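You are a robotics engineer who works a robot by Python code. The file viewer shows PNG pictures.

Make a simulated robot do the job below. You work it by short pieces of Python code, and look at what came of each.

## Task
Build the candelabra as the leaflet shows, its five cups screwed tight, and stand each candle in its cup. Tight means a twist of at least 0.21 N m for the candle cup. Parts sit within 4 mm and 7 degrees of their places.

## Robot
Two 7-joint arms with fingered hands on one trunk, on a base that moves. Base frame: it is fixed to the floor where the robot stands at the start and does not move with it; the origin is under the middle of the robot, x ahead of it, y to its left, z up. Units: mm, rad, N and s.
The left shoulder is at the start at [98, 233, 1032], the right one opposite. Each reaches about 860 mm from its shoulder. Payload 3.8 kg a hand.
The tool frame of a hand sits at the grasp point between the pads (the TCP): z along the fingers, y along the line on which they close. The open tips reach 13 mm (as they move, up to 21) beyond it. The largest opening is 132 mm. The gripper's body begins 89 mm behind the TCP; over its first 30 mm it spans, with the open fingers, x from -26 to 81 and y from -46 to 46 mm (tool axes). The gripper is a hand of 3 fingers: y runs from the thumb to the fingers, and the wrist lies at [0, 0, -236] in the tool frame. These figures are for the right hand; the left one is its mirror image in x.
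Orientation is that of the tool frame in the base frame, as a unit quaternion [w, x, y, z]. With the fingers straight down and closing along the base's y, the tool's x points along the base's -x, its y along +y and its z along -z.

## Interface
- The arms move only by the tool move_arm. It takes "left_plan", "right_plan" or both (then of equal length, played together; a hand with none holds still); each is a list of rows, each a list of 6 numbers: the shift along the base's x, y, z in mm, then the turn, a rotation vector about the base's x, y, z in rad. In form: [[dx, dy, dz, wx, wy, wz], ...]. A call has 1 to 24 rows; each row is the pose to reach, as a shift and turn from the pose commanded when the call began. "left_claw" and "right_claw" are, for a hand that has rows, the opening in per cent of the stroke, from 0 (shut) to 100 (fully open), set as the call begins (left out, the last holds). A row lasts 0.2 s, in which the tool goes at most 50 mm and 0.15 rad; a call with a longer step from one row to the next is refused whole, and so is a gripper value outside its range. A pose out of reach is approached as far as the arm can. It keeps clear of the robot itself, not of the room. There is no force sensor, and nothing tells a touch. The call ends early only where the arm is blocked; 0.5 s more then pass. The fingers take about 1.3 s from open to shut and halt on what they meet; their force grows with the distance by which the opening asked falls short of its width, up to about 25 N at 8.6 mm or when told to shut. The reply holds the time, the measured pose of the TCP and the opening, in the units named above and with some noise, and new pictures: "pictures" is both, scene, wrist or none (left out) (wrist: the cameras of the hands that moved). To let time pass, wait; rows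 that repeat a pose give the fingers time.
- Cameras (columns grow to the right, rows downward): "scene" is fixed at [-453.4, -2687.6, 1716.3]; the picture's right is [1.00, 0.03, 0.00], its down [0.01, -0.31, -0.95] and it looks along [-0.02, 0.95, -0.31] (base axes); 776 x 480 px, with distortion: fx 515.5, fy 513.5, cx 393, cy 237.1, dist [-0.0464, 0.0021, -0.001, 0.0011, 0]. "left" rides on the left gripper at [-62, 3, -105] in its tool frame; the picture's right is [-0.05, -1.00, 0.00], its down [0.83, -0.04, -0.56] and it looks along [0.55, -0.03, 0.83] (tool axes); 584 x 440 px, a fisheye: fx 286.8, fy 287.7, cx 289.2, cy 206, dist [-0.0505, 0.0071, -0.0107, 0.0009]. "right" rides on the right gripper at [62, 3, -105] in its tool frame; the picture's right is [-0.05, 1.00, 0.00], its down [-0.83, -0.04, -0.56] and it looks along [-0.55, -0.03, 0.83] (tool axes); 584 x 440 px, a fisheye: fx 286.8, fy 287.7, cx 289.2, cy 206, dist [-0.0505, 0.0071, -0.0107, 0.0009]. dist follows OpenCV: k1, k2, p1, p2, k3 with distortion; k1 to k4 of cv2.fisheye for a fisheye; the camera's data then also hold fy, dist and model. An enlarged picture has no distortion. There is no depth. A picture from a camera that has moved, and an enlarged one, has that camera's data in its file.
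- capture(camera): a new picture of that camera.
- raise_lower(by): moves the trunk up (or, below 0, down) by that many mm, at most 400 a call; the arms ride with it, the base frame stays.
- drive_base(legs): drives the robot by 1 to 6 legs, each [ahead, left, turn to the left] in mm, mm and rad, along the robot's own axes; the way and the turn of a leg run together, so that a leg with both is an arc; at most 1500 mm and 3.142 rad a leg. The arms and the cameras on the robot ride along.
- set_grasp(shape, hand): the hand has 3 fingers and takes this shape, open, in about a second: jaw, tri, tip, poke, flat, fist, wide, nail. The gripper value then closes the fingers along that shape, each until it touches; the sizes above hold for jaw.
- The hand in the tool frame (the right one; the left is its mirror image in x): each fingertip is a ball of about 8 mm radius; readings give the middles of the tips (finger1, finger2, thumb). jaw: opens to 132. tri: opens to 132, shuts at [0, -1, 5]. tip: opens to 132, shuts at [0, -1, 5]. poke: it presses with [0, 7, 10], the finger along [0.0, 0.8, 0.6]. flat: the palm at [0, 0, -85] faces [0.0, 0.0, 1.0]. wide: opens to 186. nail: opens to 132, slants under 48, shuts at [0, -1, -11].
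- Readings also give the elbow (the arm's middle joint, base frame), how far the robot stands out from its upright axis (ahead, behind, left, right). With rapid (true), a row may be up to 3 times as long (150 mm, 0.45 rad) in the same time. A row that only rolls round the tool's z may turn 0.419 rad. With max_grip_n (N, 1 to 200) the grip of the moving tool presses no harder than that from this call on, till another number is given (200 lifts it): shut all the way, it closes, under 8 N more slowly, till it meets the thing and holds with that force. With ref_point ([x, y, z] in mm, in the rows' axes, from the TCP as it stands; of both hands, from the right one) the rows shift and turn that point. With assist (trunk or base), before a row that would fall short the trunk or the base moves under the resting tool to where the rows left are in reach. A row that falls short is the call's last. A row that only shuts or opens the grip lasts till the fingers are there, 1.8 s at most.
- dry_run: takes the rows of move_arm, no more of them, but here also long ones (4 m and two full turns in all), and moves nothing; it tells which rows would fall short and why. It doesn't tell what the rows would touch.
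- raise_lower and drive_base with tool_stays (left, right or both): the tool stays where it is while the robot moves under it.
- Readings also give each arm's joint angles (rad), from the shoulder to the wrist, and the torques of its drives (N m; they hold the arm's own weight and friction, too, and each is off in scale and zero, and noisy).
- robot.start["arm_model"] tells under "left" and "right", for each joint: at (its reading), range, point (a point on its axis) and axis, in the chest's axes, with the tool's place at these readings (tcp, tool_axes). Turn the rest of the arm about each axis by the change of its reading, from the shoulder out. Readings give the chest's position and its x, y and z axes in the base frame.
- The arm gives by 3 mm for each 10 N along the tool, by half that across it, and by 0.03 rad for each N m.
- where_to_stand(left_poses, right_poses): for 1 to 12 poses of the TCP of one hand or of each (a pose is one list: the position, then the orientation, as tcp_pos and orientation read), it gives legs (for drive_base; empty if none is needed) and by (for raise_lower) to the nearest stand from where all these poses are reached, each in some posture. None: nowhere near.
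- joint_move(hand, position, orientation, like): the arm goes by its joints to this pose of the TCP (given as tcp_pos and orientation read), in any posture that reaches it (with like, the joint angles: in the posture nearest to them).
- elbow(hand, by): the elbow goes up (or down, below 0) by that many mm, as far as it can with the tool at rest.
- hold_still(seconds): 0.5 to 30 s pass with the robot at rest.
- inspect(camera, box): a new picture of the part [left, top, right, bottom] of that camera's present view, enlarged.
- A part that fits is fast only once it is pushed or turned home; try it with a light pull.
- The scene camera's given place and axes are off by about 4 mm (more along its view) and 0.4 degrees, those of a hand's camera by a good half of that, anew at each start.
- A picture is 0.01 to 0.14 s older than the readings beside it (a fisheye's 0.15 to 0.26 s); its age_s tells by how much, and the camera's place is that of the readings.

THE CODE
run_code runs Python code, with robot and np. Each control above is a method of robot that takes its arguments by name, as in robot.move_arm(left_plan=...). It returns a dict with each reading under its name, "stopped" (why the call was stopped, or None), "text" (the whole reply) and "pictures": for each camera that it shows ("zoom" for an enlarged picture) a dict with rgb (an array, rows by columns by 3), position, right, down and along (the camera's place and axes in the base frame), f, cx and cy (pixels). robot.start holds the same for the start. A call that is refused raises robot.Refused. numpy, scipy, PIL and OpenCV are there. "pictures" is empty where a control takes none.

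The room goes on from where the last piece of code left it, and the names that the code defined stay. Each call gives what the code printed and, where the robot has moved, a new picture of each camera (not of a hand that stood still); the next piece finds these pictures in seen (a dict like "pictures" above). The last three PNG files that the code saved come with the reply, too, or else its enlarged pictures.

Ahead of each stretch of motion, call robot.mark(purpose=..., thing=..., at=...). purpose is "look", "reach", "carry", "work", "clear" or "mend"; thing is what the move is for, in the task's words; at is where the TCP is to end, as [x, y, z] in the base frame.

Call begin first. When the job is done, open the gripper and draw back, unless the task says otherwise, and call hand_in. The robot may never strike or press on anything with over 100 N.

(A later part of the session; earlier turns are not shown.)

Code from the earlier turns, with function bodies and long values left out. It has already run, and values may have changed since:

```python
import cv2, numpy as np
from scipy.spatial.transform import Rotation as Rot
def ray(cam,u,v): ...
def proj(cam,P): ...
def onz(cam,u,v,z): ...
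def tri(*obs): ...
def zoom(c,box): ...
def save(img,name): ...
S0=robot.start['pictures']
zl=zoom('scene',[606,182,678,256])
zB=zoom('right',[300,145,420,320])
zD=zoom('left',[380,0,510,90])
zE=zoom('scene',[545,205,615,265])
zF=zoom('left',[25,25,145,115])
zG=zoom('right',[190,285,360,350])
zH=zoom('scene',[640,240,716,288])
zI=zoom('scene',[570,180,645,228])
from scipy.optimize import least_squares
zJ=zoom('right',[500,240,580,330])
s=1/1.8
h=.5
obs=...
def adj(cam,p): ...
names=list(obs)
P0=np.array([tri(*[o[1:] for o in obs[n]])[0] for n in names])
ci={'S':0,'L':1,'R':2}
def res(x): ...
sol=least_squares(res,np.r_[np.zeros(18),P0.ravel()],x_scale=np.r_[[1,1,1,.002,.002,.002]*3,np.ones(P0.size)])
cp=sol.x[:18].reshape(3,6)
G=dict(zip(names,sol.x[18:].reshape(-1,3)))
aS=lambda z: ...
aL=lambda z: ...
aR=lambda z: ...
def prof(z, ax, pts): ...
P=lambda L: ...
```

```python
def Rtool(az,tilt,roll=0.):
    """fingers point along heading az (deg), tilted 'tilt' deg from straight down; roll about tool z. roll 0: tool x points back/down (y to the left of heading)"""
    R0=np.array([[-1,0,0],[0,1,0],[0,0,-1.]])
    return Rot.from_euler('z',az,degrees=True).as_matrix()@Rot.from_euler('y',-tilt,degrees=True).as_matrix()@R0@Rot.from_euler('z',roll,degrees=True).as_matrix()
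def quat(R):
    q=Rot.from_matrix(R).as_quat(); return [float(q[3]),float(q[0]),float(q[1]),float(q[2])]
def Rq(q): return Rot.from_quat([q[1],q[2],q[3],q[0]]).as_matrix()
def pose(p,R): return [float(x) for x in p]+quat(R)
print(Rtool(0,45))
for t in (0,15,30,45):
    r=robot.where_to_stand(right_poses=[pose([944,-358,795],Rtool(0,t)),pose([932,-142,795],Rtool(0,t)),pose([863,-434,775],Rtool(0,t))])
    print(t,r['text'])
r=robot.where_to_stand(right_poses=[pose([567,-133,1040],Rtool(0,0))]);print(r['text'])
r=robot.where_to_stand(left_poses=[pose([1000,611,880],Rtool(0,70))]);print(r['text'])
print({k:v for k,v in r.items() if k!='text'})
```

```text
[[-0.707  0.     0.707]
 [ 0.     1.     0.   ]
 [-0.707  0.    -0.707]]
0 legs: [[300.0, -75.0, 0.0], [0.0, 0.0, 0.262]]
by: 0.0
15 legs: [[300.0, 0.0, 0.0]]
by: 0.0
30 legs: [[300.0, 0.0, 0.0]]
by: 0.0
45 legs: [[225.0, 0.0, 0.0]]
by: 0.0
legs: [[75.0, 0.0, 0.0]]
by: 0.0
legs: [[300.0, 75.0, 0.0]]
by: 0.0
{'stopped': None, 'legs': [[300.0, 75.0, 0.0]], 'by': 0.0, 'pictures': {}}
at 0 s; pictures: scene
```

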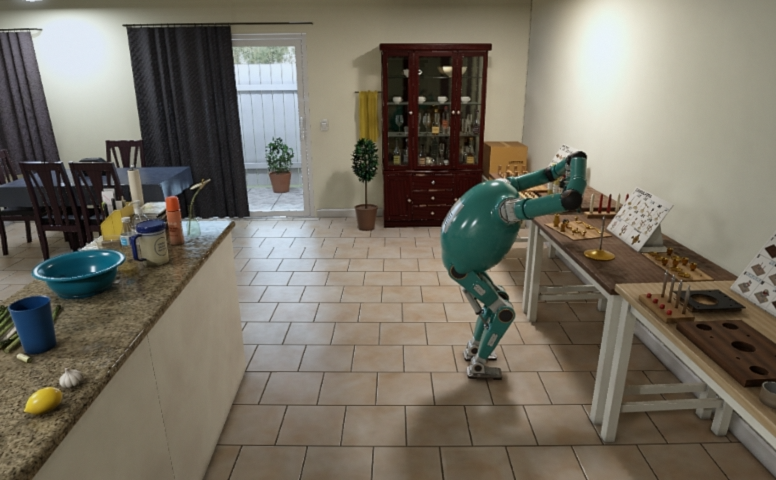

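```python
zK=zoom('scene',[420,140,620,390]); 
im=zK['rgb'].copy(); c=aS(zK)
for x in range(-300,501,100):
    p=proj(c,[[x,0,0],[x,0,1300]]).astype(int); cv2.line(im,tuple(p[0]),tuple(p[1]),(255,255,0),1); cv2.putText(im,str(x),tuple(p[0]),0,0.35,(255,0,0),1)
for z in (500,760,1000,1200):
    p=proj(c,[[-300,0,z],[500,0,z]]).astype(int); cv2.line(im,tuple(p[0]),tuple(p[1]),(0,255,255),1)
save(cv2.resize(im,None,fx=2,fy=2,interpolation=cv2.INTER_CUBIC),'a.png')
AM=robot.start['arm_model']
def fk(hand,q,chest=None):
    m=AM[hand]; R=np.eye(3); t=np.zeros(3); pts=[];axs=[]
    for i in range(7):
        a=R@np.array(m['axis'][i]); a/=np.linalg.norm(a); p=R@np.array(m['point'][i])+t
        pts.append(p);axs.append(a)
        Ri=Rot.from_rotvec(a*(q[i]-m['at'][i])).as_matrix()
        R=Ri@R; t=Ri@(t-p)+p
    T=R@np.array(m['tcp'])+t; Rt=R@np.array(m['tool_axes']).T
    pts=np.array(pts);axs=np.array(axs)
    if chest is not None:
        cp_,cR=chest; return cR@T+cp_,cR@Rt,pts@cR.T+cp_,axs@cR.T
    return T,Rt,pts,axs
def chest_of(r): return np.array(r['chest position']),np.array(r['chest axes']).T
st=robot.start
for hnd in('left','right'):
    T,R,pts,axs=fk(hnd,st[hnd+'_joint angles'],chest_of(st)); print(T,R,pts,sep='\n')
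```

```text
[436.77   54.012 997.317]
[[-1.    -0.001 -0.001]
 [-0.001  1.     0.002]
 [ 0.001  0.002 -1.   ]]
[[  69.056  174.1   1014.42 ]
 [  99.162  233.602 1032.164]
 [ 188.359  267.091 1048.87 ]
 [ 403.322  319.854 1101.607]
 [ 433.251  237.6   1149.449]
 [ 437.009   53.609 1233.644]
 [ 437.012   53.703 1178.695]]
[ 372.055 -234.524 1055.933]
[[-1.     0.    -0.001]
 [ 0.     1.    -0.001]
 [ 0.001 -0.001 -1.   ]]
[[  69.056 -173.7   1014.42 ]
 [  98.766 -232.601 1034.618]
 [ 146.972 -311.417 1063.534]
 [ 275.316 -478.561 1149.56 ]
 [ 320.128 -409.835 1206.269]
 [ 372.221 -234.3   1292.26 ]
 [ 372.24  -234.352 1237.312]]
at 0 s; pictures: a.png
```

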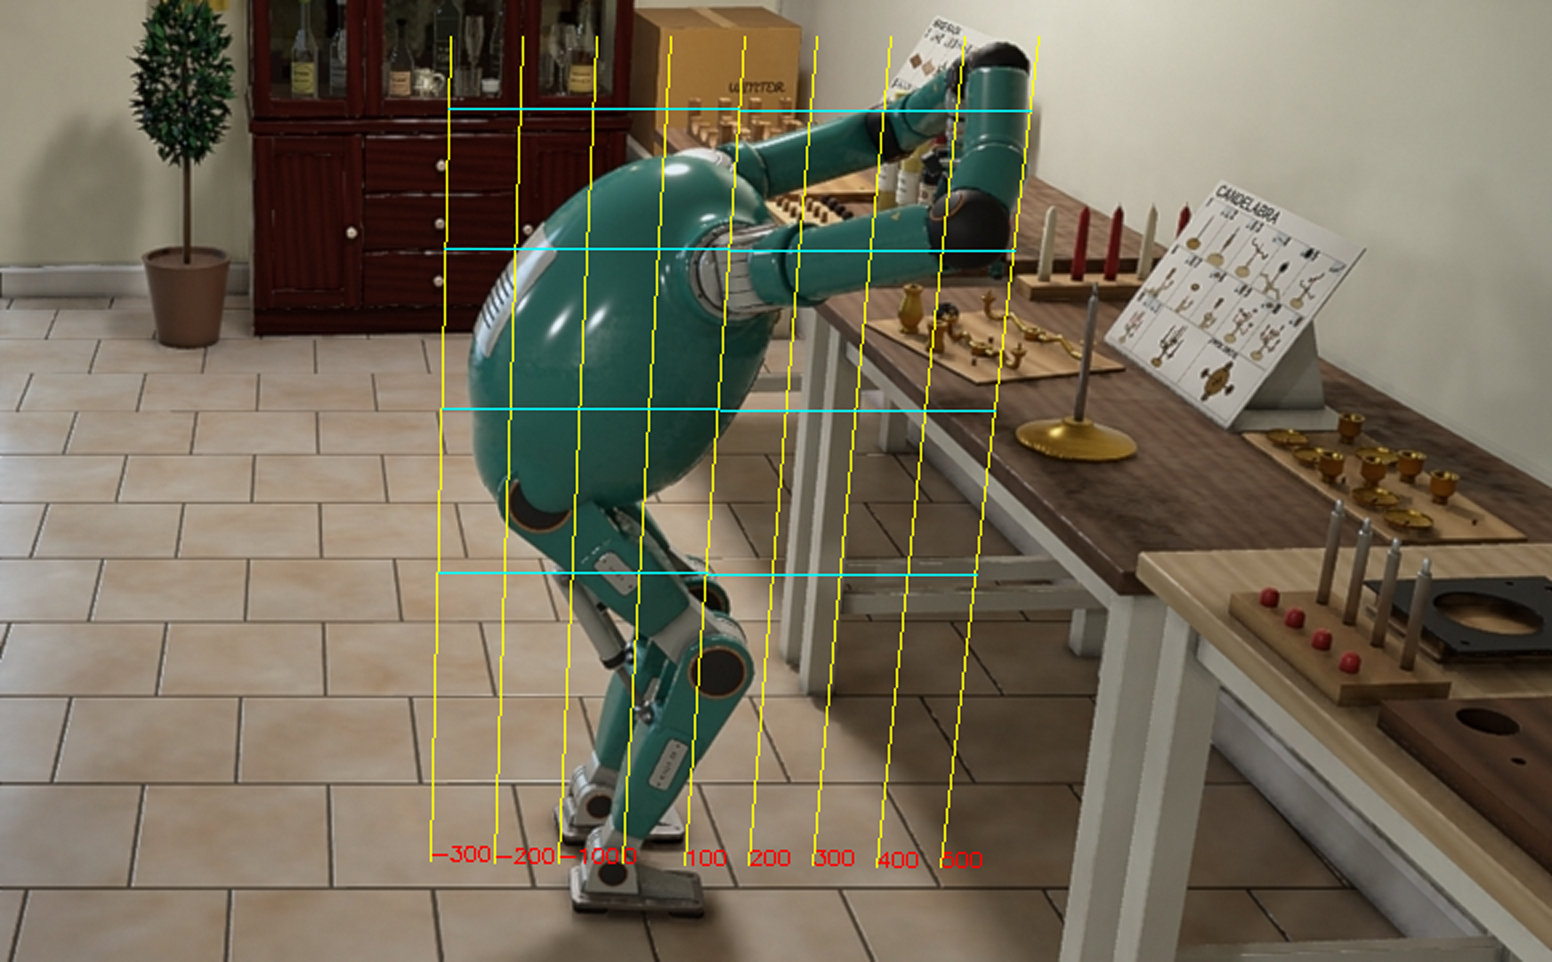

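```python
from scipy.spatial.transform import Slerp
CMD={h:[np.array(st[h+'_tcp_pos']),Rq(st[h+'_orientation'])] for h in('left','right')}
LAST=[st]
def RL(az,t): return Rtool(az,t,180)
def RR(az,t): return Rtool(az,t,0)
def row(h,p,R): return [float(x) for x in np.r_[np.array(p)-CMD[h][0],Rot.from_matrix(R@CMD[h][1].T).as_rotvec()]]
def dry(h,wps):
    r=robot.dry_run(**{h+'_plan':[row(h,p,R) for p,R in wps]}); return r['text']
V=G['vase']
print(dry('left',[([450,250,960],RL(-100,12)),([V[0]-20,V[1]+25,900],RL(-50,25)),([V[0],V[1],810],RL(-50,25)),([V[0],V[1],900],RL(-50,25)),([567,-133,1045],RL(-50,25)),([567,-133,835],RL(-50,25))]))
print(dry('left',[([450,250,960],RL(-100,12)),([662,325,850],RL(-73,22)),([662,325,786],RL(-73,22)),([662,325,900],RL(-73,22)),([567,-133,1020],RL(-90,22)),([567,-133,885],RL(-90,22))]))
print(dry('left',[([450,250,960],RL(-100,12)),([553,243,850],RL(-73,15)),([553,243,786],RL(-73,15)),([553,243,900],RL(-73,15)),([567,-133,1020],RL(0,15)),([567,-133,935],RL(0,15))]))
print(dry('left',[([450,250,960],RL(-100,12)),([486,261,850],RL(-50,20)),([486,261,800],RL(-50,20)),([486,261,900],RL(-50,20)),([567,-133,1040],RL(-40,20)),([567,-133,975],RL(-40,20))]))
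```

```text
every row is in reach
left fingertips at the last pose, as now bent (base frame): [[505.0, -174.0, 827.0], [519.0, -190.0, 837.0], [625.0, -86.0, 833.0]]
every row is in reach
left fingertips at the last pose, as now bent (base frame): [[493.0, -123.0, 877.0], [493.0, -146.0, 886.0], [642.0, -134.0, 883.0]]
left hand would fall short: row 5, 6 (row 5: joint 7 at its end (1 is at the shoulder); short by 42.0 mm and 0.524 rad; another posture of the arm reaches the last pose; with assist the robot looks for a place from which the rows are in reach)
left fingertips at the last pose, as now bent (base frame): [[557.0, -207.0, 928.0], [580.0, -207.0, 935.0], [568.0, -58.0, 933.0]]
every row is in reach
left fingertips at the last pose, as now bent (base frame): [[512.0, -183.0, 968.0], [529.0, -198.0, 976.0], [616.0, -76.0, 973.0]]
at 0 s; pictures: scene
```

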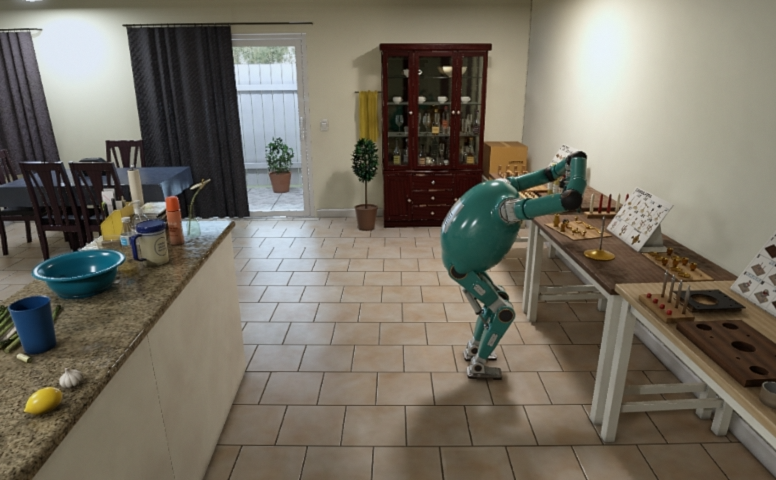

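```python
def zat(c,P,half,cam=None):
    cam=cam or robot.capture(camera=c)['pictures'][c]
    u,v=proj(cam,P)[0]
    return zoom(c,[round(u-half),round(v-half),round(u+half),round(v+half)])
z1=zat('right',[567,-133,975],22); save(cv2.resize(z1['rgb'],None,fx=2,fy=2,interpolation=cv2.INTER_CUBIC),'a.png')
z2=zoom('scene',[585,200,625,230]); save(cv2.resize(z2['rgb'],None,fx=1.5,fy=1.5,interpolation=cv2.INTER_CUBIC),'b.png')
for z in (z1,z2): print({a:b for a,b in z.items() if a!='rgb'}, z['rgb'].shape)
for i in range(4):
    r=robot.capture(camera='right'); print(r['text'], r['pictures']['right']['position'],r['pictures']['right']['along'])
```

```text
{'position': array([ 309.3, -231.6, 1161.5]), 'right': array([0.051, 0.999, 0.   ]), 'down': array([ 0.83 , -0.043,  0.556]), 'along': array([ 0.555, -0.029, -0.831]), 'f': 2178.6, 'cx': -547.0, 'cy': -504.0, 'age_s': 0.169} (584, 584, 3)
{'position': array([ -453.4, -2687.6,  1716.3]), 'right': array([1.   , 0.026, 0.   ]), 'down': array([ 0.008, -0.311, -0.95 ]), 'along': array([-0.024,  0.95 , -0.311]), 'f': 7758.3, 'cx': -2824.5, 'cy': 575.8, 'age_s': 0.035} (481, 776, 3)
taken [ 309.3 -231.6 1161.5] [ 0.555 -0.029 -0.831]
taken [ 309.3 -231.6 1161.5] [ 0.555 -0.029 -0.831]
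taken [ 309.3 -231.6 1161.5] [ 0.555 -0.029 -0.831]
taken [ 309.3 -231.6 1161.5] [ 0.555 -0.029 -0.831]
at 0 s; pictures: a.png, b.png
```

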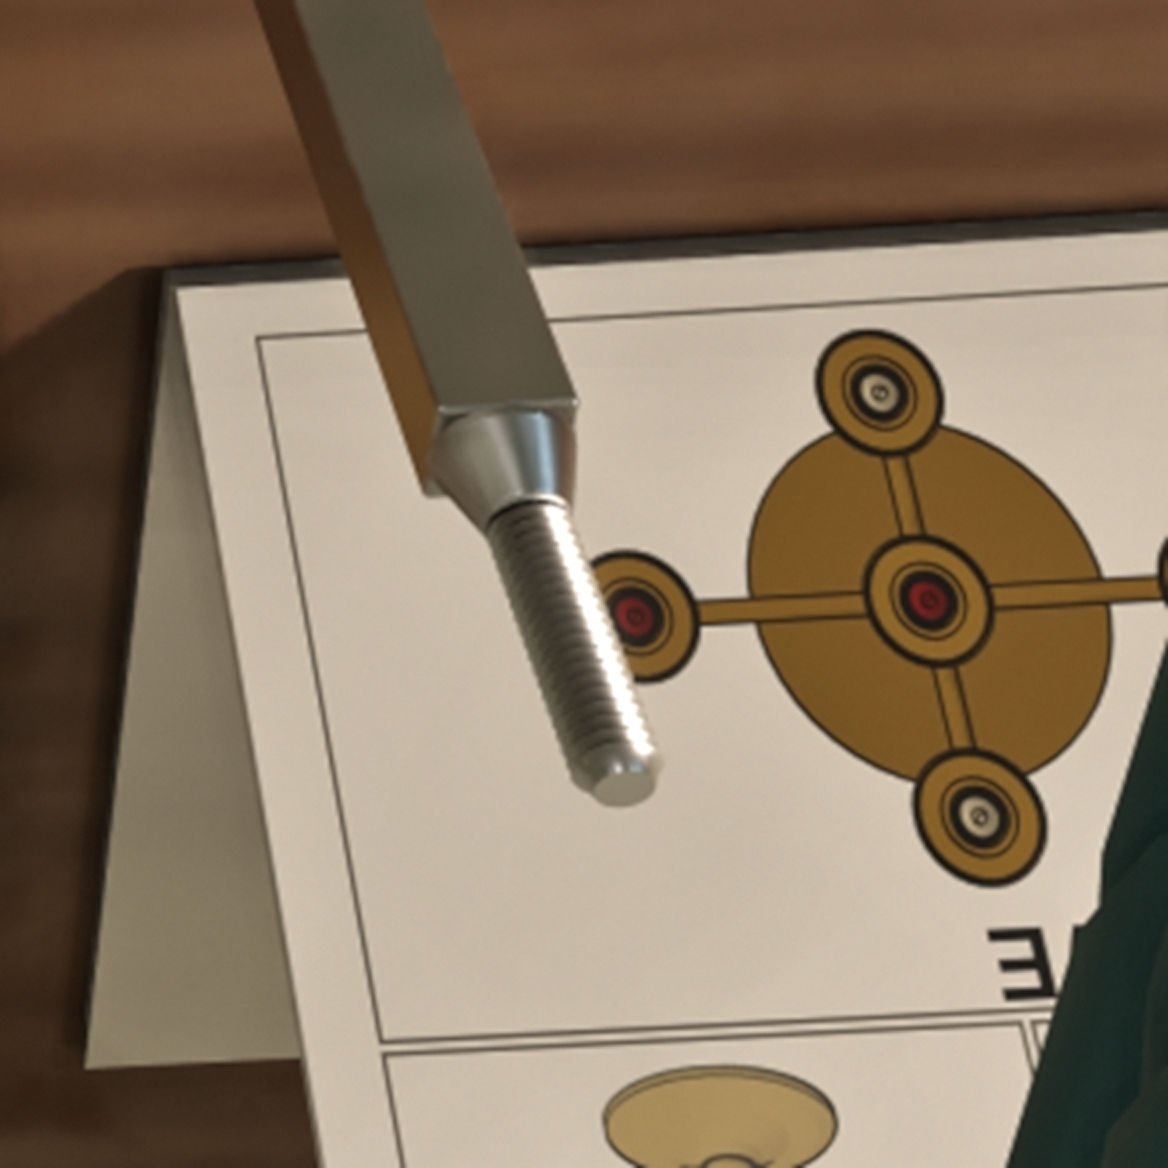

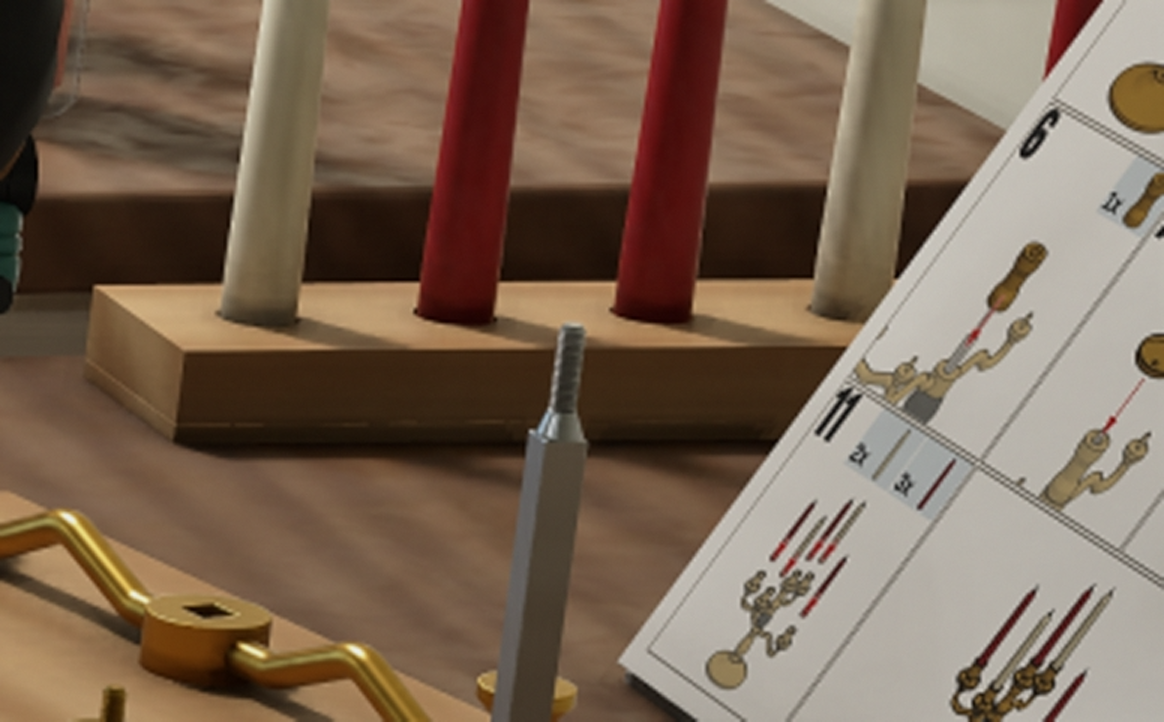

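```python
c=aR(z1)
A,B,C=[onz(c,u/2,v/2,966) for u,v in[(439,407),(579,400),(424,492)]]
print(A,B,C,np.linalg.norm(B-A),np.linalg.norm(C-A),np.degrees(np.arctan2(*(B-A)[1::-1])),np.degrees(np.arctan2(*(C-A)[1::-1])),(B+C)/2)
print(onz(c,623/2,785/2,992.4))
print(prof(c,G['top'],[(570/2,770/2),(660/2,760/2),(487/2,527/2),(567/2,507/2),(593/2,790/2),(654/2,782/2)]))
# hole sizes seen by the left camera
c=aL(zF)
for n,z,pts in[('shub',784.5,[(429,362),(443,359),(449,378),(435,382)]),('lhub',784.5,[(167,39),(184,30),(206,72),(190,81)])]:
    Q=np.array([onz(c,u,v,z) for u,v in pts]); E=np.roll(Q,-1,0)-Q
    print(n,Q.mean(0),np.linalg.norm(E,axis=1),np.degrees(np.arctan2(E[:,1],E[:,0])))
def topview(cam,ctr,z,half=30,sc=10):
    g=(np.arange(int(2*half*sc))-half*sc+.5)/sc
    Y,X=np.meshgrid(ctr[1]-g,ctr[0]-g)
    uv=proj(cam,np.stack([X.ravel(),Y.ravel(),np.full(X.size,z)],1)).astype(np.float32)
    return cv2.remap(cam['rgb'],uv[:,0].reshape(X.shape),uv[:,1].reshape(X.shape),cv2.INTER_CUBIC)
save(np.hstack([topview(c,G[n],G[n][2],22,10) for n in('vase','spool','ball')]),'a.png')
```

```text
[ 563.852 -137.672  966.   ] [ 563.584 -128.141  966.   ] [ 573.057 -137.389  966.   ] 9.534926071012015 9.209647289331453 91.6124618849204 1.7603514567407708 [ 568.32  -132.765  966.   ]
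[ 568.052 -132.94   992.4  ]
[(-3.0, 991.3), (2.5, 992.1), (-2.8, 972.8), (2.6, 972.9), (-2.1, 993.0), (1.7, 993.4)]
shub [553.211 243.451 784.5  ] [10.348  9.38  10.908  9.967] [ -78.965 -176.796  103.694    0.479]
lhub [662.063 324.87  784.5  ] [10.634 10.956 10.541 11.147] [ -74.801 -168.386  106.271   12.165]
at 0 s; pictures: a.png
```

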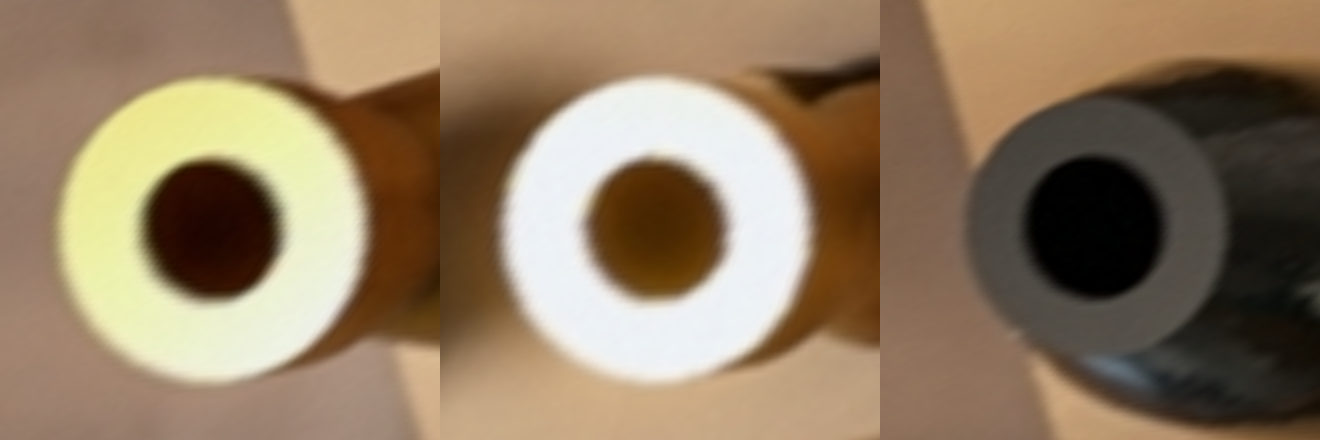

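```python
from scipy.interpolate import PchipInterpolator
def path(h,wps,v=42.,w=0.135,ease=True,nmin=1):
    """smooth path from the commanded pose through waypoints -> list of poses"""
    Ps=[CMD[h][0]]+[np.array(p,float) for p,_ in wps]; Rs=[CMD[h][1]]+[R for _,R in wps]
    seg=[max(np.linalg.norm(Ps[i+1]-Ps[i])/v,Rot.from_matrix(Rs[i+1]@Rs[i].T).magnitude()/w,1e-3) for i in range(len(wps))]
    T=np.r_[0,np.cumsum(seg)]
    fp=PchipInterpolator(T,np.array(Ps)) if len(wps)>1 else (lambda t:Ps[0]+(Ps[1]-Ps[0])*t/T[-1])
    fr=Slerp(T,Rot.from_matrix(np.array(Rs)))
    n=max(nmin,int(np.ceil(T[-1]+(1 if ease and T[-1]>1.5 else 0))))
    while True:
        wgt=np.ones(n)
        if ease and n>=3: wgt[0]=.55; wgt[-1]=.45
        ts=np.minimum(np.cumsum(wgt)/wgt.sum()*T[-1],T[-1])
        out=[(np.array(fp(t)),fr(t).as_matrix()) for t in ts]
        prev=(Ps[0],Rs[0]);ok=True
        for p,R in out:
            if np.linalg.norm(p-prev[0])>49 or Rot.from_matrix(R@prev[1].T).magnitude()>0.148: ok=False
            prev=(p,R)
        if ok: return out
        n+=1
def meas(h,r=None):
    r=r or LAST[0]; return np.array(r[h+'_tcp_pos']),Rq(r[h+'_orientation'])
def report(h,r):
    p,R=meas(h,r)
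    print(h,'t',r['time_s'],'stopped',r['stopped'],'tcp',p,'err',(p-CMD[h][0]).round(1),'rot err deg',np.degrees(Rot.from_matrix(R@CMD[h][1].T).as_rotvec()).round(2),'w',r[h+'_width'])
    print('   tips',r[h+'_fingertips'],'q',r[h+'_joint angles'],'tau',r[h+'_joint torques'])
def play(plans,claws={},quiet=False,**kw):
    n=max(len(p) for p in plans.values())
    plans={h:p+[p[-1]]*(n-len(p)) for h,p in plans.items()}
    for i in range(0,n,24):
        a=dict(kw)
        for h,p in plans.items():
            a[h+'_plan']=[row(h,*x) for x in p[i:i+24]]
            if claws.get(h) is not None: a[h+'_claw']=float(claws[h])
        r=robot.move_arm(**a); LAST[0]=r
        for h,p in plans.items(): CMD[h]=[p[i:i+24][-1][0].copy(),p[i:i+24][-1][1].copy()]
        if r['stopped'] or 'short' in r['text']:
            print('!!',r['text']); break
    if not quiet:
        for h in plans: report(h,r)
    return r
def go(h,wps,claw=None,v=42.,w=0.135,nmin=1,**kw):
    return play({h:path(h,wps,v,w,nmin=nmin)},{h:claw},**kw)
def grip(h,claw,**kw):
    return play({h:[(CMD[h][0],CMD[h][1])]},{h:claw},**kw)
pct=lambda mm:100*mm/132
Rv=RL(-50,25)
pv=np.array([V[0],V[1],812.]); pre=pv-Rv[:,2]*75
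robot.mark(purpose='reach',thing='vase-shaped stem piece',at=pv.tolist())
r=go('left',[([440,240,975],RL(-110,12)),(pre,Rv)],claw=pct(66))
print(r['text'])
```

```text
left t 4.3 stopped None tcp [455.4 386.  881.2] err [2.8 1.2 1.2] rot err deg [0.04 0.   0.08] w 65.9
   tips [[-12.1, 41.0, 5.3], [12.3, 41.2, 5.0], [-0.4, -41.9, 4.8]] q [1.848, 2.103, -1.337, 2.035, -1.049, 1.07, 1.0] tau [3.89, 5.08, 5.53, 1.81, 0.29, -0.75, -0.34]
time_s: 4.3
left_tcp_pos: [455.4, 386.0, 881.2]
left_orientation: [0.091, 0.885, -0.412, 0.196]
left_width: 65.9
left_shape: jaw
left_fingertips: [[-12.1, 41.0, 5.3], [12.3, 41.2, 5.0], [-0.4, -41.9, 4.8]]
left_joint angles: [1.848, 2.103, -1.337, 2.035, -1.049, 1.07, 1.0]
left_joint torques: [3.89, 5.08, 5.53, 1.81, 0.29, -0.75, -0.34]
left_elbow: [105.5, 541.1, 1124.6]
right_tcp_pos: [371.5, -234.9, 1057.4]
right_orientation: [0.0, 0.0, 1.0, -0.001]
right_width: 132.0
right_shape: jaw
right_fingertips: [[12.4, 74.3, 4.6], [-11.7, 74.4, 5.5], [-0.8, -75.3, 5.2]]
right_joint angles: [2.313, 1.491, -0.922, 2.037, 2.225, -2.012, -0.288]
right_joint torques: [9.77, 0.71, 5.01, -2.8, 0.04, 0.06, 0.07]
right_elbow: [272.4, -478.7, 1148.1]
left joints allow a turn about the tool's z of: [4.014, -1.92]
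trunk travel left (down, up): [-325.0, 157.0]
robot x, y, heading: [-1.0, -3.5, -0.007]
stands out: [505.0, 284.0, 615.0, 549.0]
chest position: [51.7, -0.3, 1024.4]
chest axes: [[0.8571, 0.0, -0.5151], [0.0, 1.0, 0.0], [0.5151, 0.0, 0.8571]]
at 4 s; pictures: scene, left
```

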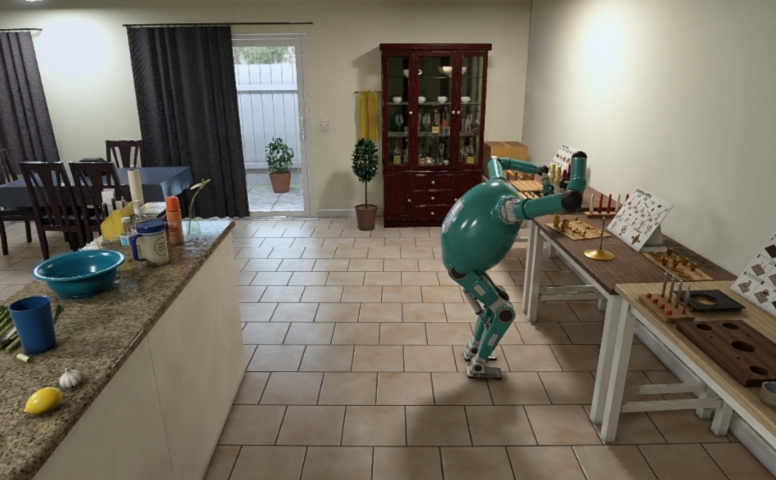

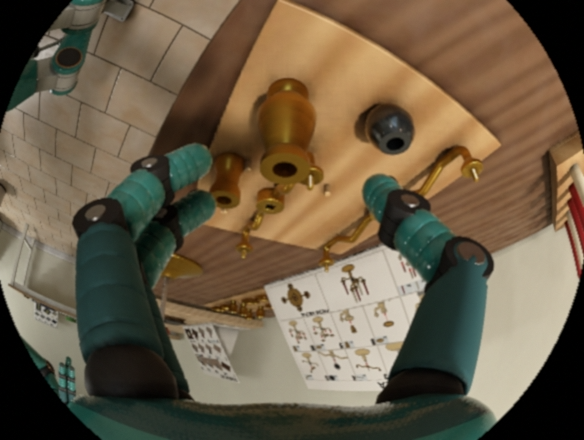

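```python
cL=robot.capture(camera='left')['pictures']['left']
p,R=meas('left'); print('cam in tool',R.T@(cL['position']-p),R.T@cL['along'],R.T@cL['right'])
p0,R0=meas('left',st); print('cam in tool',R0.T@(S0['left']['position']-p0),R0.T@S0['left']['along'],R0.T@S0['left']['right'])
zv=zoom('left',[210,65,345,235]); save(cv2.resize(zv['rgb'],None,fx=2,fy=2,interpolation=cv2.INTER_CUBIC),'a.png')
zw=zoom('left',[270,255,400,385]); save(cv2.resize(zw['rgb'][::-1,::-1],None,fx=2,fy=2,interpolation=cv2.INTER_CUBIC),'b.png')
print({a:b for a,b in zv.items() if a!='rgb'})
save(np.hstack([topview(cL,G[n],G[n][2],22,10) for n in('vase','spool','ball')]),'c.png')
```

```text
cam in tool [ -61.47     3.935 -105.942] [ 0.552 -0.028  0.833] [-0.054 -0.999  0.002]
cam in tool [ -61.693    3.623 -105.7  ] [ 0.554 -0.031  0.832] [-0.054 -0.998 -0.001]
{'position': array([387.7, 460.3, 951.3]), 'right': array([ 0.733,  0.68 , -0.024]), 'down': array([ 0.37 , -0.369,  0.853]), 'along': array([ 0.571, -0.634, -0.522]), 'f': 878.5, 'cx': 334.4, 'cy': 492.2, 'age_s': 0.206}
at 4 s; pictures: a.png, b.png, c.png
```

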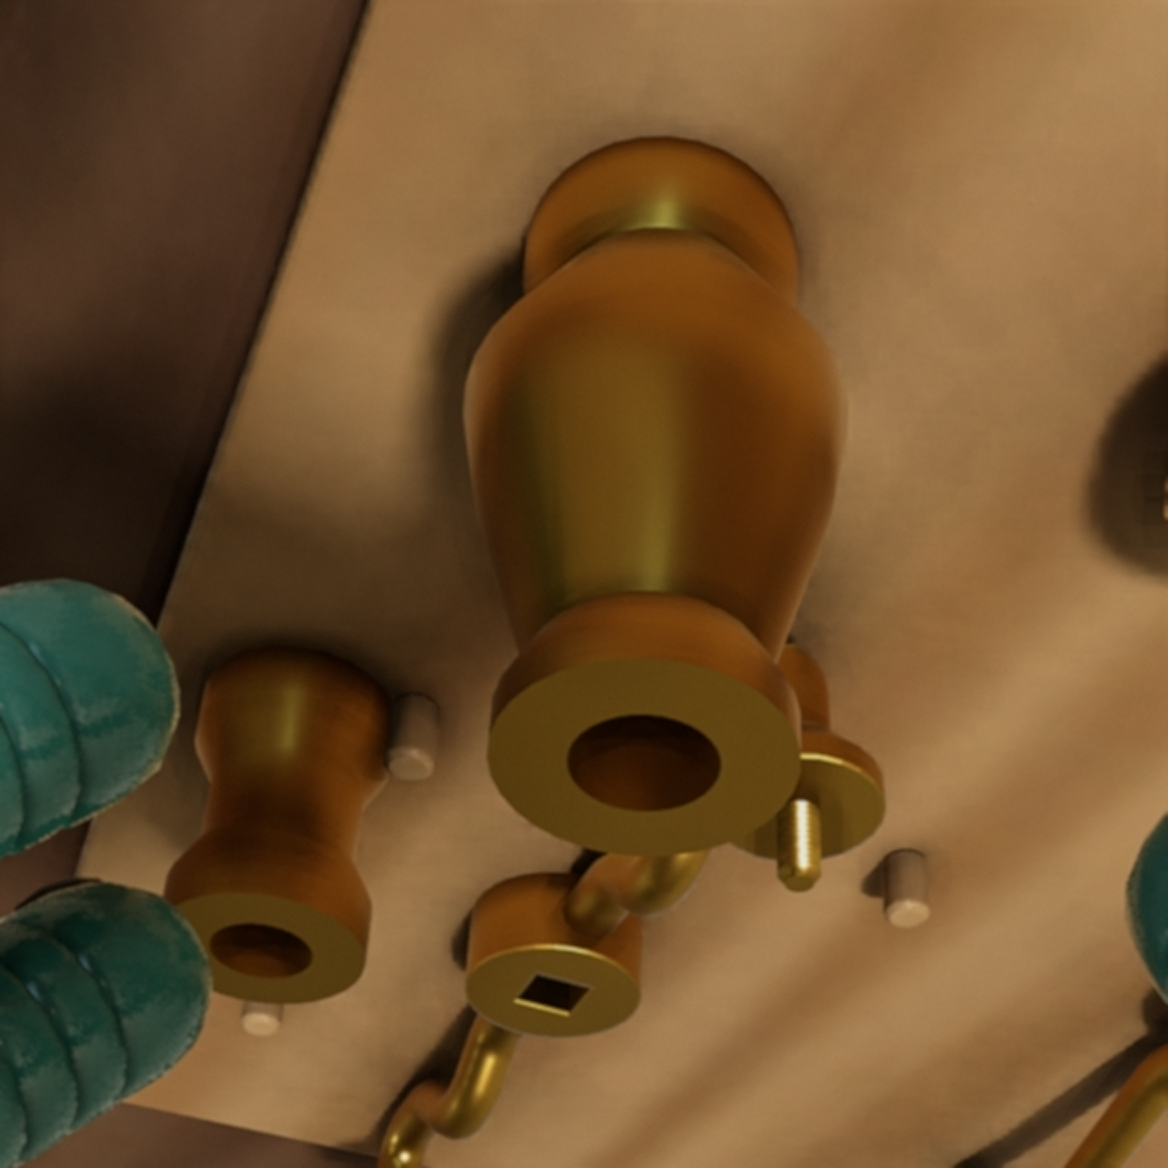

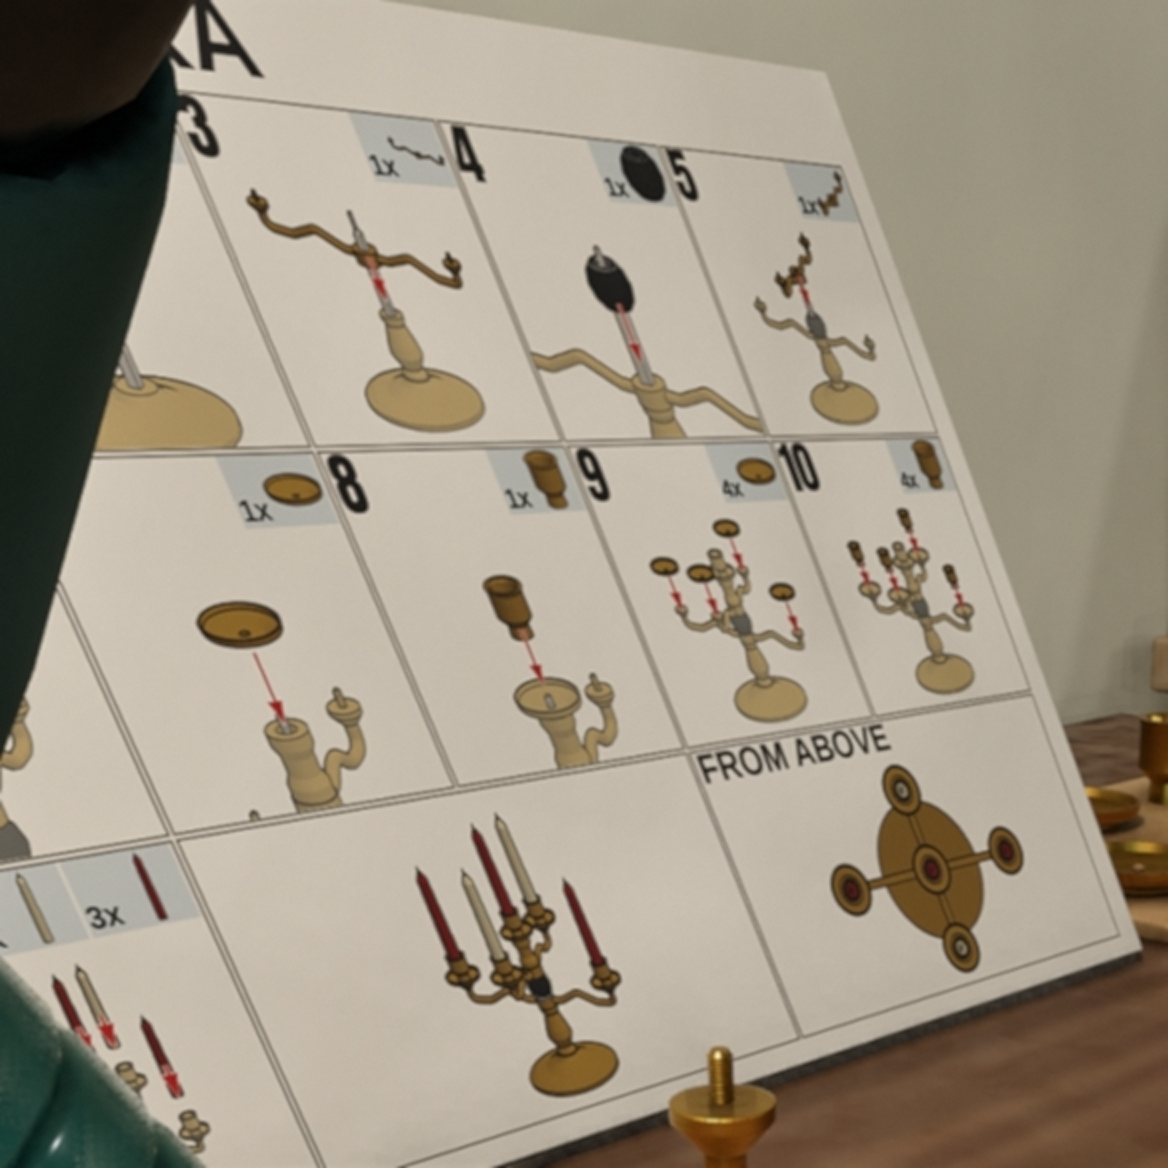

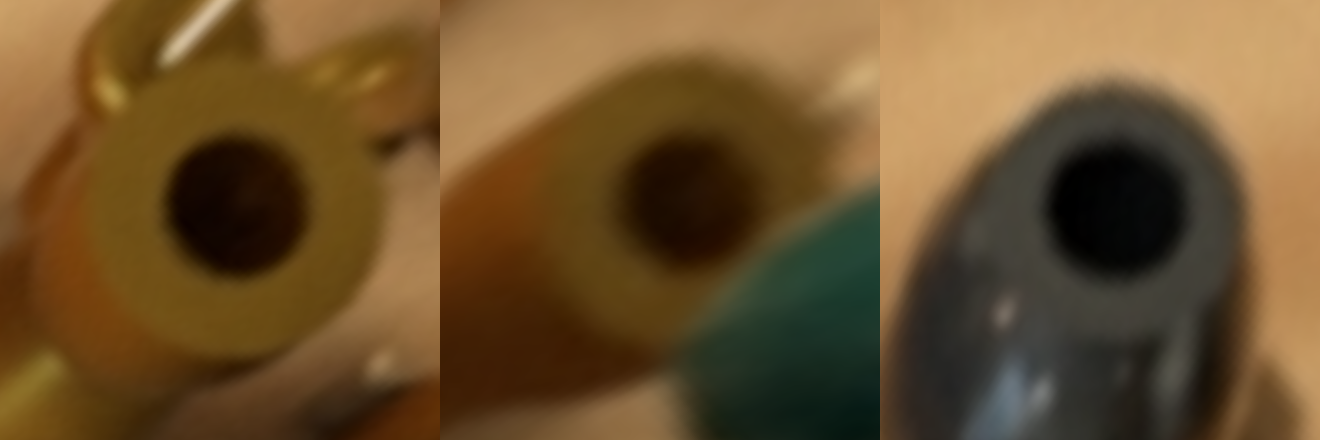

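```python
from scipy.ndimage import map_coordinates, gaussian_filter
def sample(cam,P,sig=0.7):
    key='_f%.1f'%sig
    if key not in cam: cam[key]=np.stack([gaussian_filter(cam['rgb'][...,k].astype(float),sig) for k in range(3)],-1)
    uv=proj(cam,P.reshape(-1,3))
    return np.stack([map_coordinates(cam[key][...,k],[uv[:,1],uv[:,0]],order=1,mode='nearest') for k in range(3)],-1).reshape(P.shape[:-1]+(3,))
def fitcirc(cam,ctr,r0,win=2.0,arc=None,n=90,fixr=False,N=None,it=3,sign=0):
    """circle in the plane through ctr (normal N, default z) -> centre, radius, rms, points"""
    ctr=np.array(ctr,float); r=r0
    N=np.array([0,0,1.]) if N is None else N/np.linalg.norm(N)
    e1=np.cross([0,1,0],N);e1/=np.linalg.norm(e1);e2=np.cross(N,e1)
    a=np.radians(np.linspace(0,360,n,endpoint=False) if arc is None else np.concatenate([np.linspace(x,y,max(4,int(n*(y-x)/360))) for x,y in arc]))
    D=np.outer(np.cos(a),e1)+np.outer(np.sin(a),e2)
    for k in range(it):
        rr=r+np.linspace(-win,win,81)
        I=sample(cam,ctr+D[:,None,:]*rr[None,:,None])
        g=np.gradient(np.log(I+25),axis=1)
        g=np.linalg.norm(g,axis=2) if sign==0 else sign*g.sum(2)
        g=gaussian_filter(g,(0,2))
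        j=g.argmax(1); pts=ctr+D*rr[j][:,None]
        xy=np.stack([(pts-ctr)@e1,(pts-ctr)@e2],1)
        f=lambda x:np.hypot(xy[:,0]-x[0],xy[:,1]-x[1])-(r0 if fixr else x[2])
        so=least_squares(f,[0,0,r],loss='cauchy',f_scale=max(0.08,win/12))
        ctr=ctr+so.x[0]*e1+so.x[1]*e2; r=r0 if fixr else so.x[2]; win=max(win*0.6,0.6)
    return ctr,r,float(np.median(np.abs(so.fun))),pts
def draw(cam,items,sc=2,name=None,flip=False):
    im=cv2.resize(cam['rgb'],None,fx=sc,fy=sc,interpolation=cv2.INTER_CUBIC)
    for P,col in items:
        for u,v in proj(cam,P):
            if abs(u)<5000 and abs(v)<5000: cv2.circle(im,(int(round((u+.5)*sc-.5)),int(round((v+.5)*sc-.5))),1,col,-1)
    if flip: im=im[::-1,::-1]
    if name: save(im,name)
    return im
def circ(c,r,n=60,N=None):
    N=np.array([0,0,1.]) if N is None else N/np.linalg.norm(N)
    e1=np.cross([0,1,0],N);e1/=np.linalg.norm(e1);e2=np.cross(N,e1)
    a=np.linspace(0,2*np.pi,n,endpoint=False); return np.array(c)+r*(np.outer(np.cos(a),e1)+np.outer(np.sin(a),e2))
zb=zoom('left',[355,90,505,200]); zb2=zoom('left',[310,200,400,280])
OBS=[]  # name, camera name, picture, u, v, sigma(mm)
def addP(n,cn,cam,P,sg=0.3):
    u,v=proj(cam,P)[0]; OBS.append((n,cn,{k:x for k,x in cam.items() if k in('position','right','down','along','f','cx','cy','fy','dist','model')},u,v,sg))
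def addUV(n,cn,cam,u,v,sg=0.5):
    OBS.append((n,cn,{k:x for k,x in cam.items() if k in('position','right','down','along','f','cx','cy','fy','dist','model')},u,v,sg))
for n,r0,cams in[('vase',7.1,(zF,zv)),('spool',7.1,(zF,zv)),('ball',7.1,(zF,zb)),('shub',15.8,(zF,zv))]:
    for c in cams:
        cc,rr,e,pts=fitcirc(c,G[n],r0,3.0); print(n,cc,round(rr,2),round(e,2)); addP(n,'L',c,cc)
save(cv2.resize(zb['rgb'],None,fx=2,fy=2,interpolation=cv2.INTER_CUBIC),'a.png')
save(cv2.resize(zb2['rgb'],None,fx=2,fy=2,interpolation=cv2.INTER_CUBIC),'b.png')
```

```text
vase [473.25  361.06  844.373] 6.36 0.22
vase [475.004 358.651 844.373] 7.33 0.04
spool [486.671 261.95  813.87 ] 6.27 0.17
spool [489.04  257.824 813.87 ] 7.27 0.08
ball [544.516 405.975 802.911] 6.56 0.2
ball [545.851 403.916 802.911] 7.07 0.08
shub [553.891 243.595 784.559] 15.77 0.17
shub [556.358 241.115 784.559] 16.07 0.18
at 4 s; pictures: a.png, b.png
```

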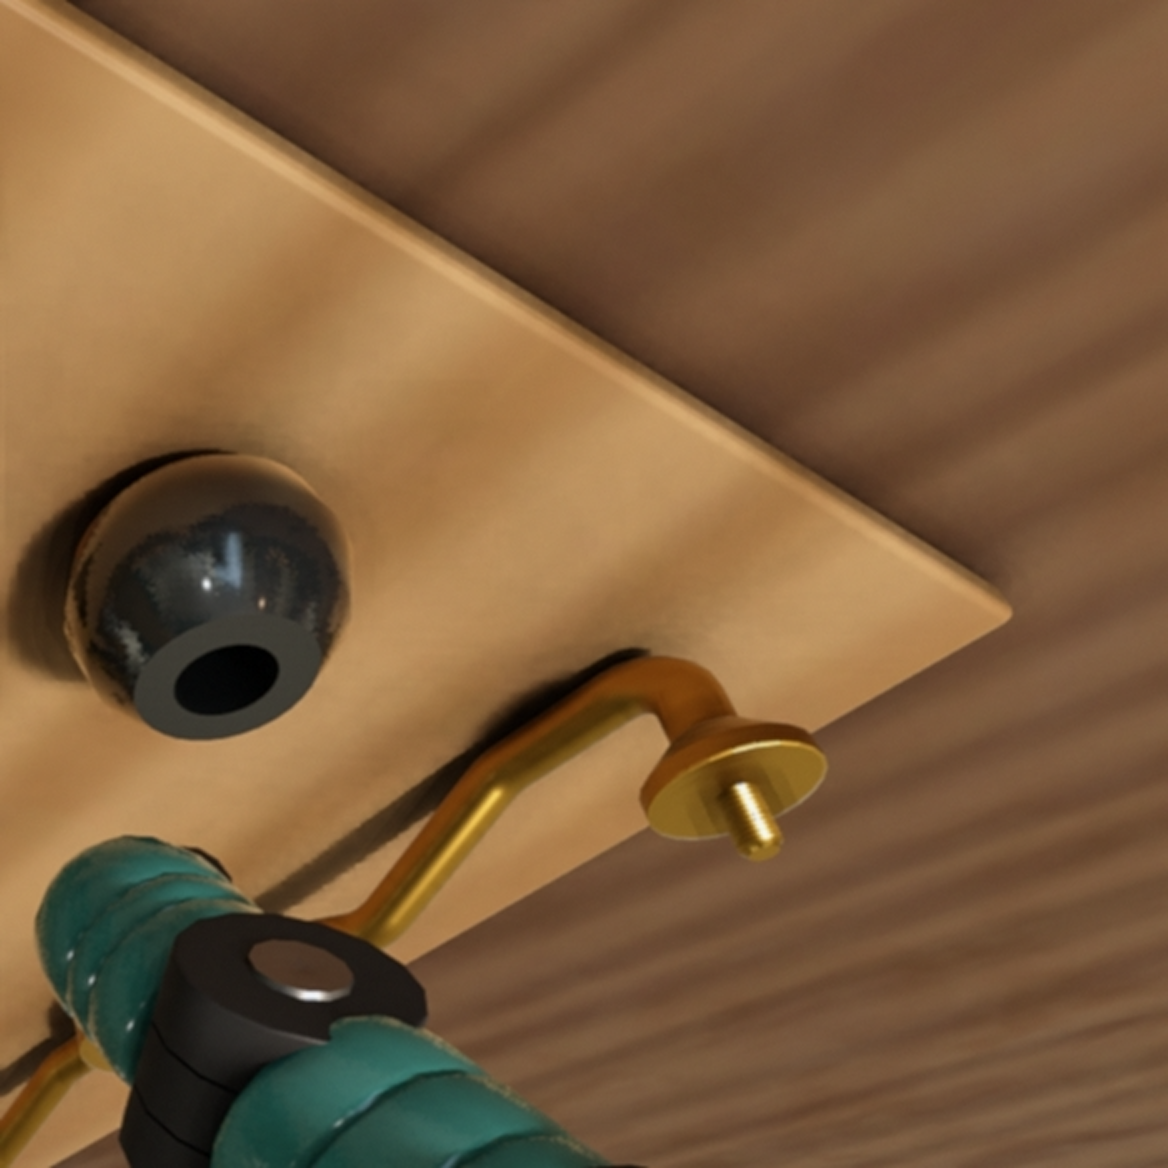

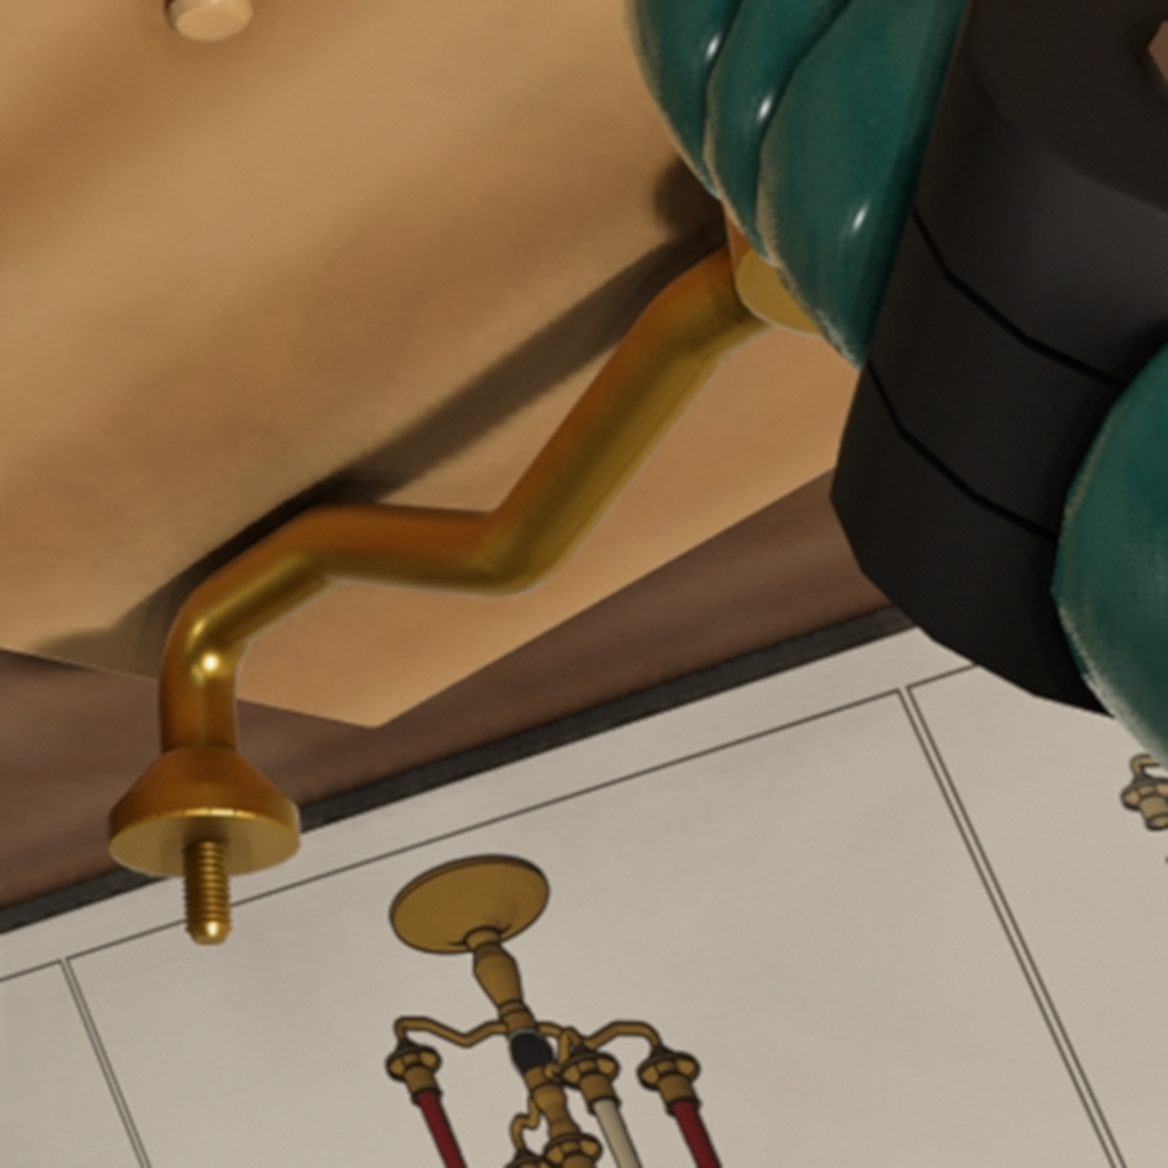

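```python
have={(o[0],o[1]) for o in OBS}
for n,L in obs.items():
    for k,z,u,v in L:
        if (n,k) not in have: addUV(n,k,z,u,v,0.8 if k=='S' else 0.6)
addUV('top','R',z1,623/2,785/2,0.2)
addUV('peg1','L',zv,908/2,912/2,0.3); addUV('peg2','L',zv,261/2,1022/2,0.4); addUV('sstudL','L',zv,799/2,881/2,0.3)
addUV('lstudL','L',zb,761/2,851/2,0.3); addUV('lstudL','S',zE,650/1.8,152/1.8,0.8)
addUV('lstudR','L',zb2,209/2,937/2,0.3)
addUV('trayF','L',zb,1010/2,615/2,0.6); addUV('trayF','S',zE,703/1.8,228/1.8,1.5)
addUV('trayG','L',zb2,377/2,728/2,0.6); addUV('trayG','S',zE,1163/1.8,441/1.8,1.5)
MC={k:np.zeros(6) for k in 'SLR'}
def cal(cam,cn,m=None):
    m=MC[cn] if m is None else m
    c=dict(cam); A=np.stack([cam['right'],cam['down'],cam['along']],1)
    U,_,Vt=np.linalg.svd(A); A=U@Vt
    c['position']=cam['position']+A@m[:3]; B=A@Rot.from_rotvec(m[3:]).as_matrix()
    c['right'],c['down'],c['along']=B.T
    return c
G['lstudR']=np.array([700,203,815.]);G['lstudL']=np.array([624,447,815.]);G['trayF']=np.array([666,488,768.]);G['trayG']=np.array([755,187,768.])
EXTRA=[]
def bundle(verbose=True):
    names=sorted({o[0] for o in OBS}); ix={n:i for i,n in enumerate(names)}
    pre=[]
    for n,cn,cam,u,v,sg in OBS:
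        A=np.stack([cam['right'],cam['down'],cam['along']],1); U,_,Vt=np.linalg.svd(A); A=U@Vt
        c0=dict(cam,position=np.zeros(3),right=np.eye(3)[0],down=np.eye(3)[1],along=np.eye(3)[2])
        pre.append((ix[n],'SLR'.index(cn),cam['position'],A,ray(c0,u,v)[1],sg))
    I=np.array([p[0] for p in pre]);Cn=np.array([p[1] for p in pre]);O=np.array([p[2] for p in pre]);A=np.array([p[3] for p in pre]);D=np.array([p[4] for p in pre]);SG=np.array([p[5] for p in pre])
    def rs(x,raw=False):
        m=x[:18].reshape(3,6);P=x[18:].reshape(-1,3)
        o=O+np.einsum('nij,nj->ni',A,m[Cn,:3]); d=np.einsum('nij,nj->ni',A,Rot.from_rotvec(m[Cn,3:]).apply(D))
        w=P[I]-o; e=w-d*(w*d).sum(1)[:,None]
        if raw: return np.linalg.norm(e,axis=1)
        r=list((e/SG[:,None]).ravel())+list(m[0,:3]/5)+list(m[0,3:]/.007)+list(m[1:,:3].ravel()/2)+list(m[1:,3:].ravel()/.004)
        g=dict(zip(names,P))
        for f in EXTRA: r+=list(np.atleast_1d(f(g)))
        return np.array(r)
    x0=np.r_[MC['S'],MC['L'],MC['R'],np.array([G[n] for n in names]).ravel()]
    so=least_squares(rs,x0,x_scale=np.r_[[1,1,1,.002,.002,.002]*3,np.ones(3*len(names))],loss='soft_l1',f_scale=2)
    for i,k in enumerate('SLR'): MC[k]=so.x[6*i:6*i+6]
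    G.update(zip(names,so.x[18:].reshape(-1,3)))
    cov=np.linalg.pinv(so.jac.T@so.jac); sd=np.sqrt(np.diag(cov))
    if verbose:
        for i,k in enumerate('SLR'): print(k,MC[k][:3],np.degrees(MC[k][3:]),'sd',sd[6*i:6*i+3].round(2))
        e=rs(so.x,True); print('worst',[(OBS[i][0],OBS[i][1],round(e[i],2)) for i in np.argsort(-e/SG)[:6]])
EXTRA+= [lambda g:(g['foot']-g['top'])[:2]/0.4,
 lambda g:[(g['tc1'][2]-g[a][2])/0.7 for a in('tc2','tc3','trayL','trayF','trayG')],
 lambda g:[(g['cup1'][2]-g[a][2])/0.3 for a in('cup2','cup3','cup4','cup5')],
 lambda g:[(g['sstudL'][2]-g['sstudR'][2])/.5,(g['peg1'][2]-g['peg2'][2])/.2,(g['lstudL'][2]-g['lstudR'][2])/.5,(g['lhub'][2]-g['shub'][2])/.5],
 lambda g:np.r_[((g['lstudL']+g['lstudR'])/2-g['lhub'])[:2],((g['sstudL']+g['sstudR'])/2-g['shub'])[:2]]/0.3]
bundle()
for n in('vase','spool','ball','shub','lhub','lstudL','lstudR','sstudL','sstudR','top','foot','tc1','cup1'): print(n,G[n].round(1))
```

```text
S [-0.916  1.381  0.025] [-0.353  0.05   0.229] sd [4.51 4.06 4.74]
L [ 0.134  0.705 -0.049] [ 0.169 -0.037  0.201] sd [0.97 1.26 1.32]
R [0.313 1.744 1.04 ] [-0.112  0.034 -0.032] sd [1.44 1.27 1.7 ]
worst [('trayF', 'S', np.float64(2.51)), ('trayL', 'S', np.float64(1.15)), ('tc3', 'R', np.float64(0.75)), ('shub', 'L', np.float64(0.31)), ('sstudR', 'L', np.float64(0.61)), ('tc1', 'S', np.float64(0.81))]
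vase [474.6 359.4 845.3]
spool [487.7 260.4 815.3]
ball [545.7 404.2 803.9]
shub [555.1 242.3 785.4]
lhub [664.4 323.3 785.4]
lstudL [627.1 447.8 815.8]
lstudR [701.8 198.7 815.9]
sstudL [529.5 328.3 816.1]
sstudR [580.9 155.6 815.9]
top [ 568.4 -133.8  993.2]
foot [ 568.4 -133.8  796. ]
tc1 [ 806.  -109.   768.2]
cup1 [ 838.6 -290.4  806.2]
at 4 s; pictures: none, as the robot has not moved
```

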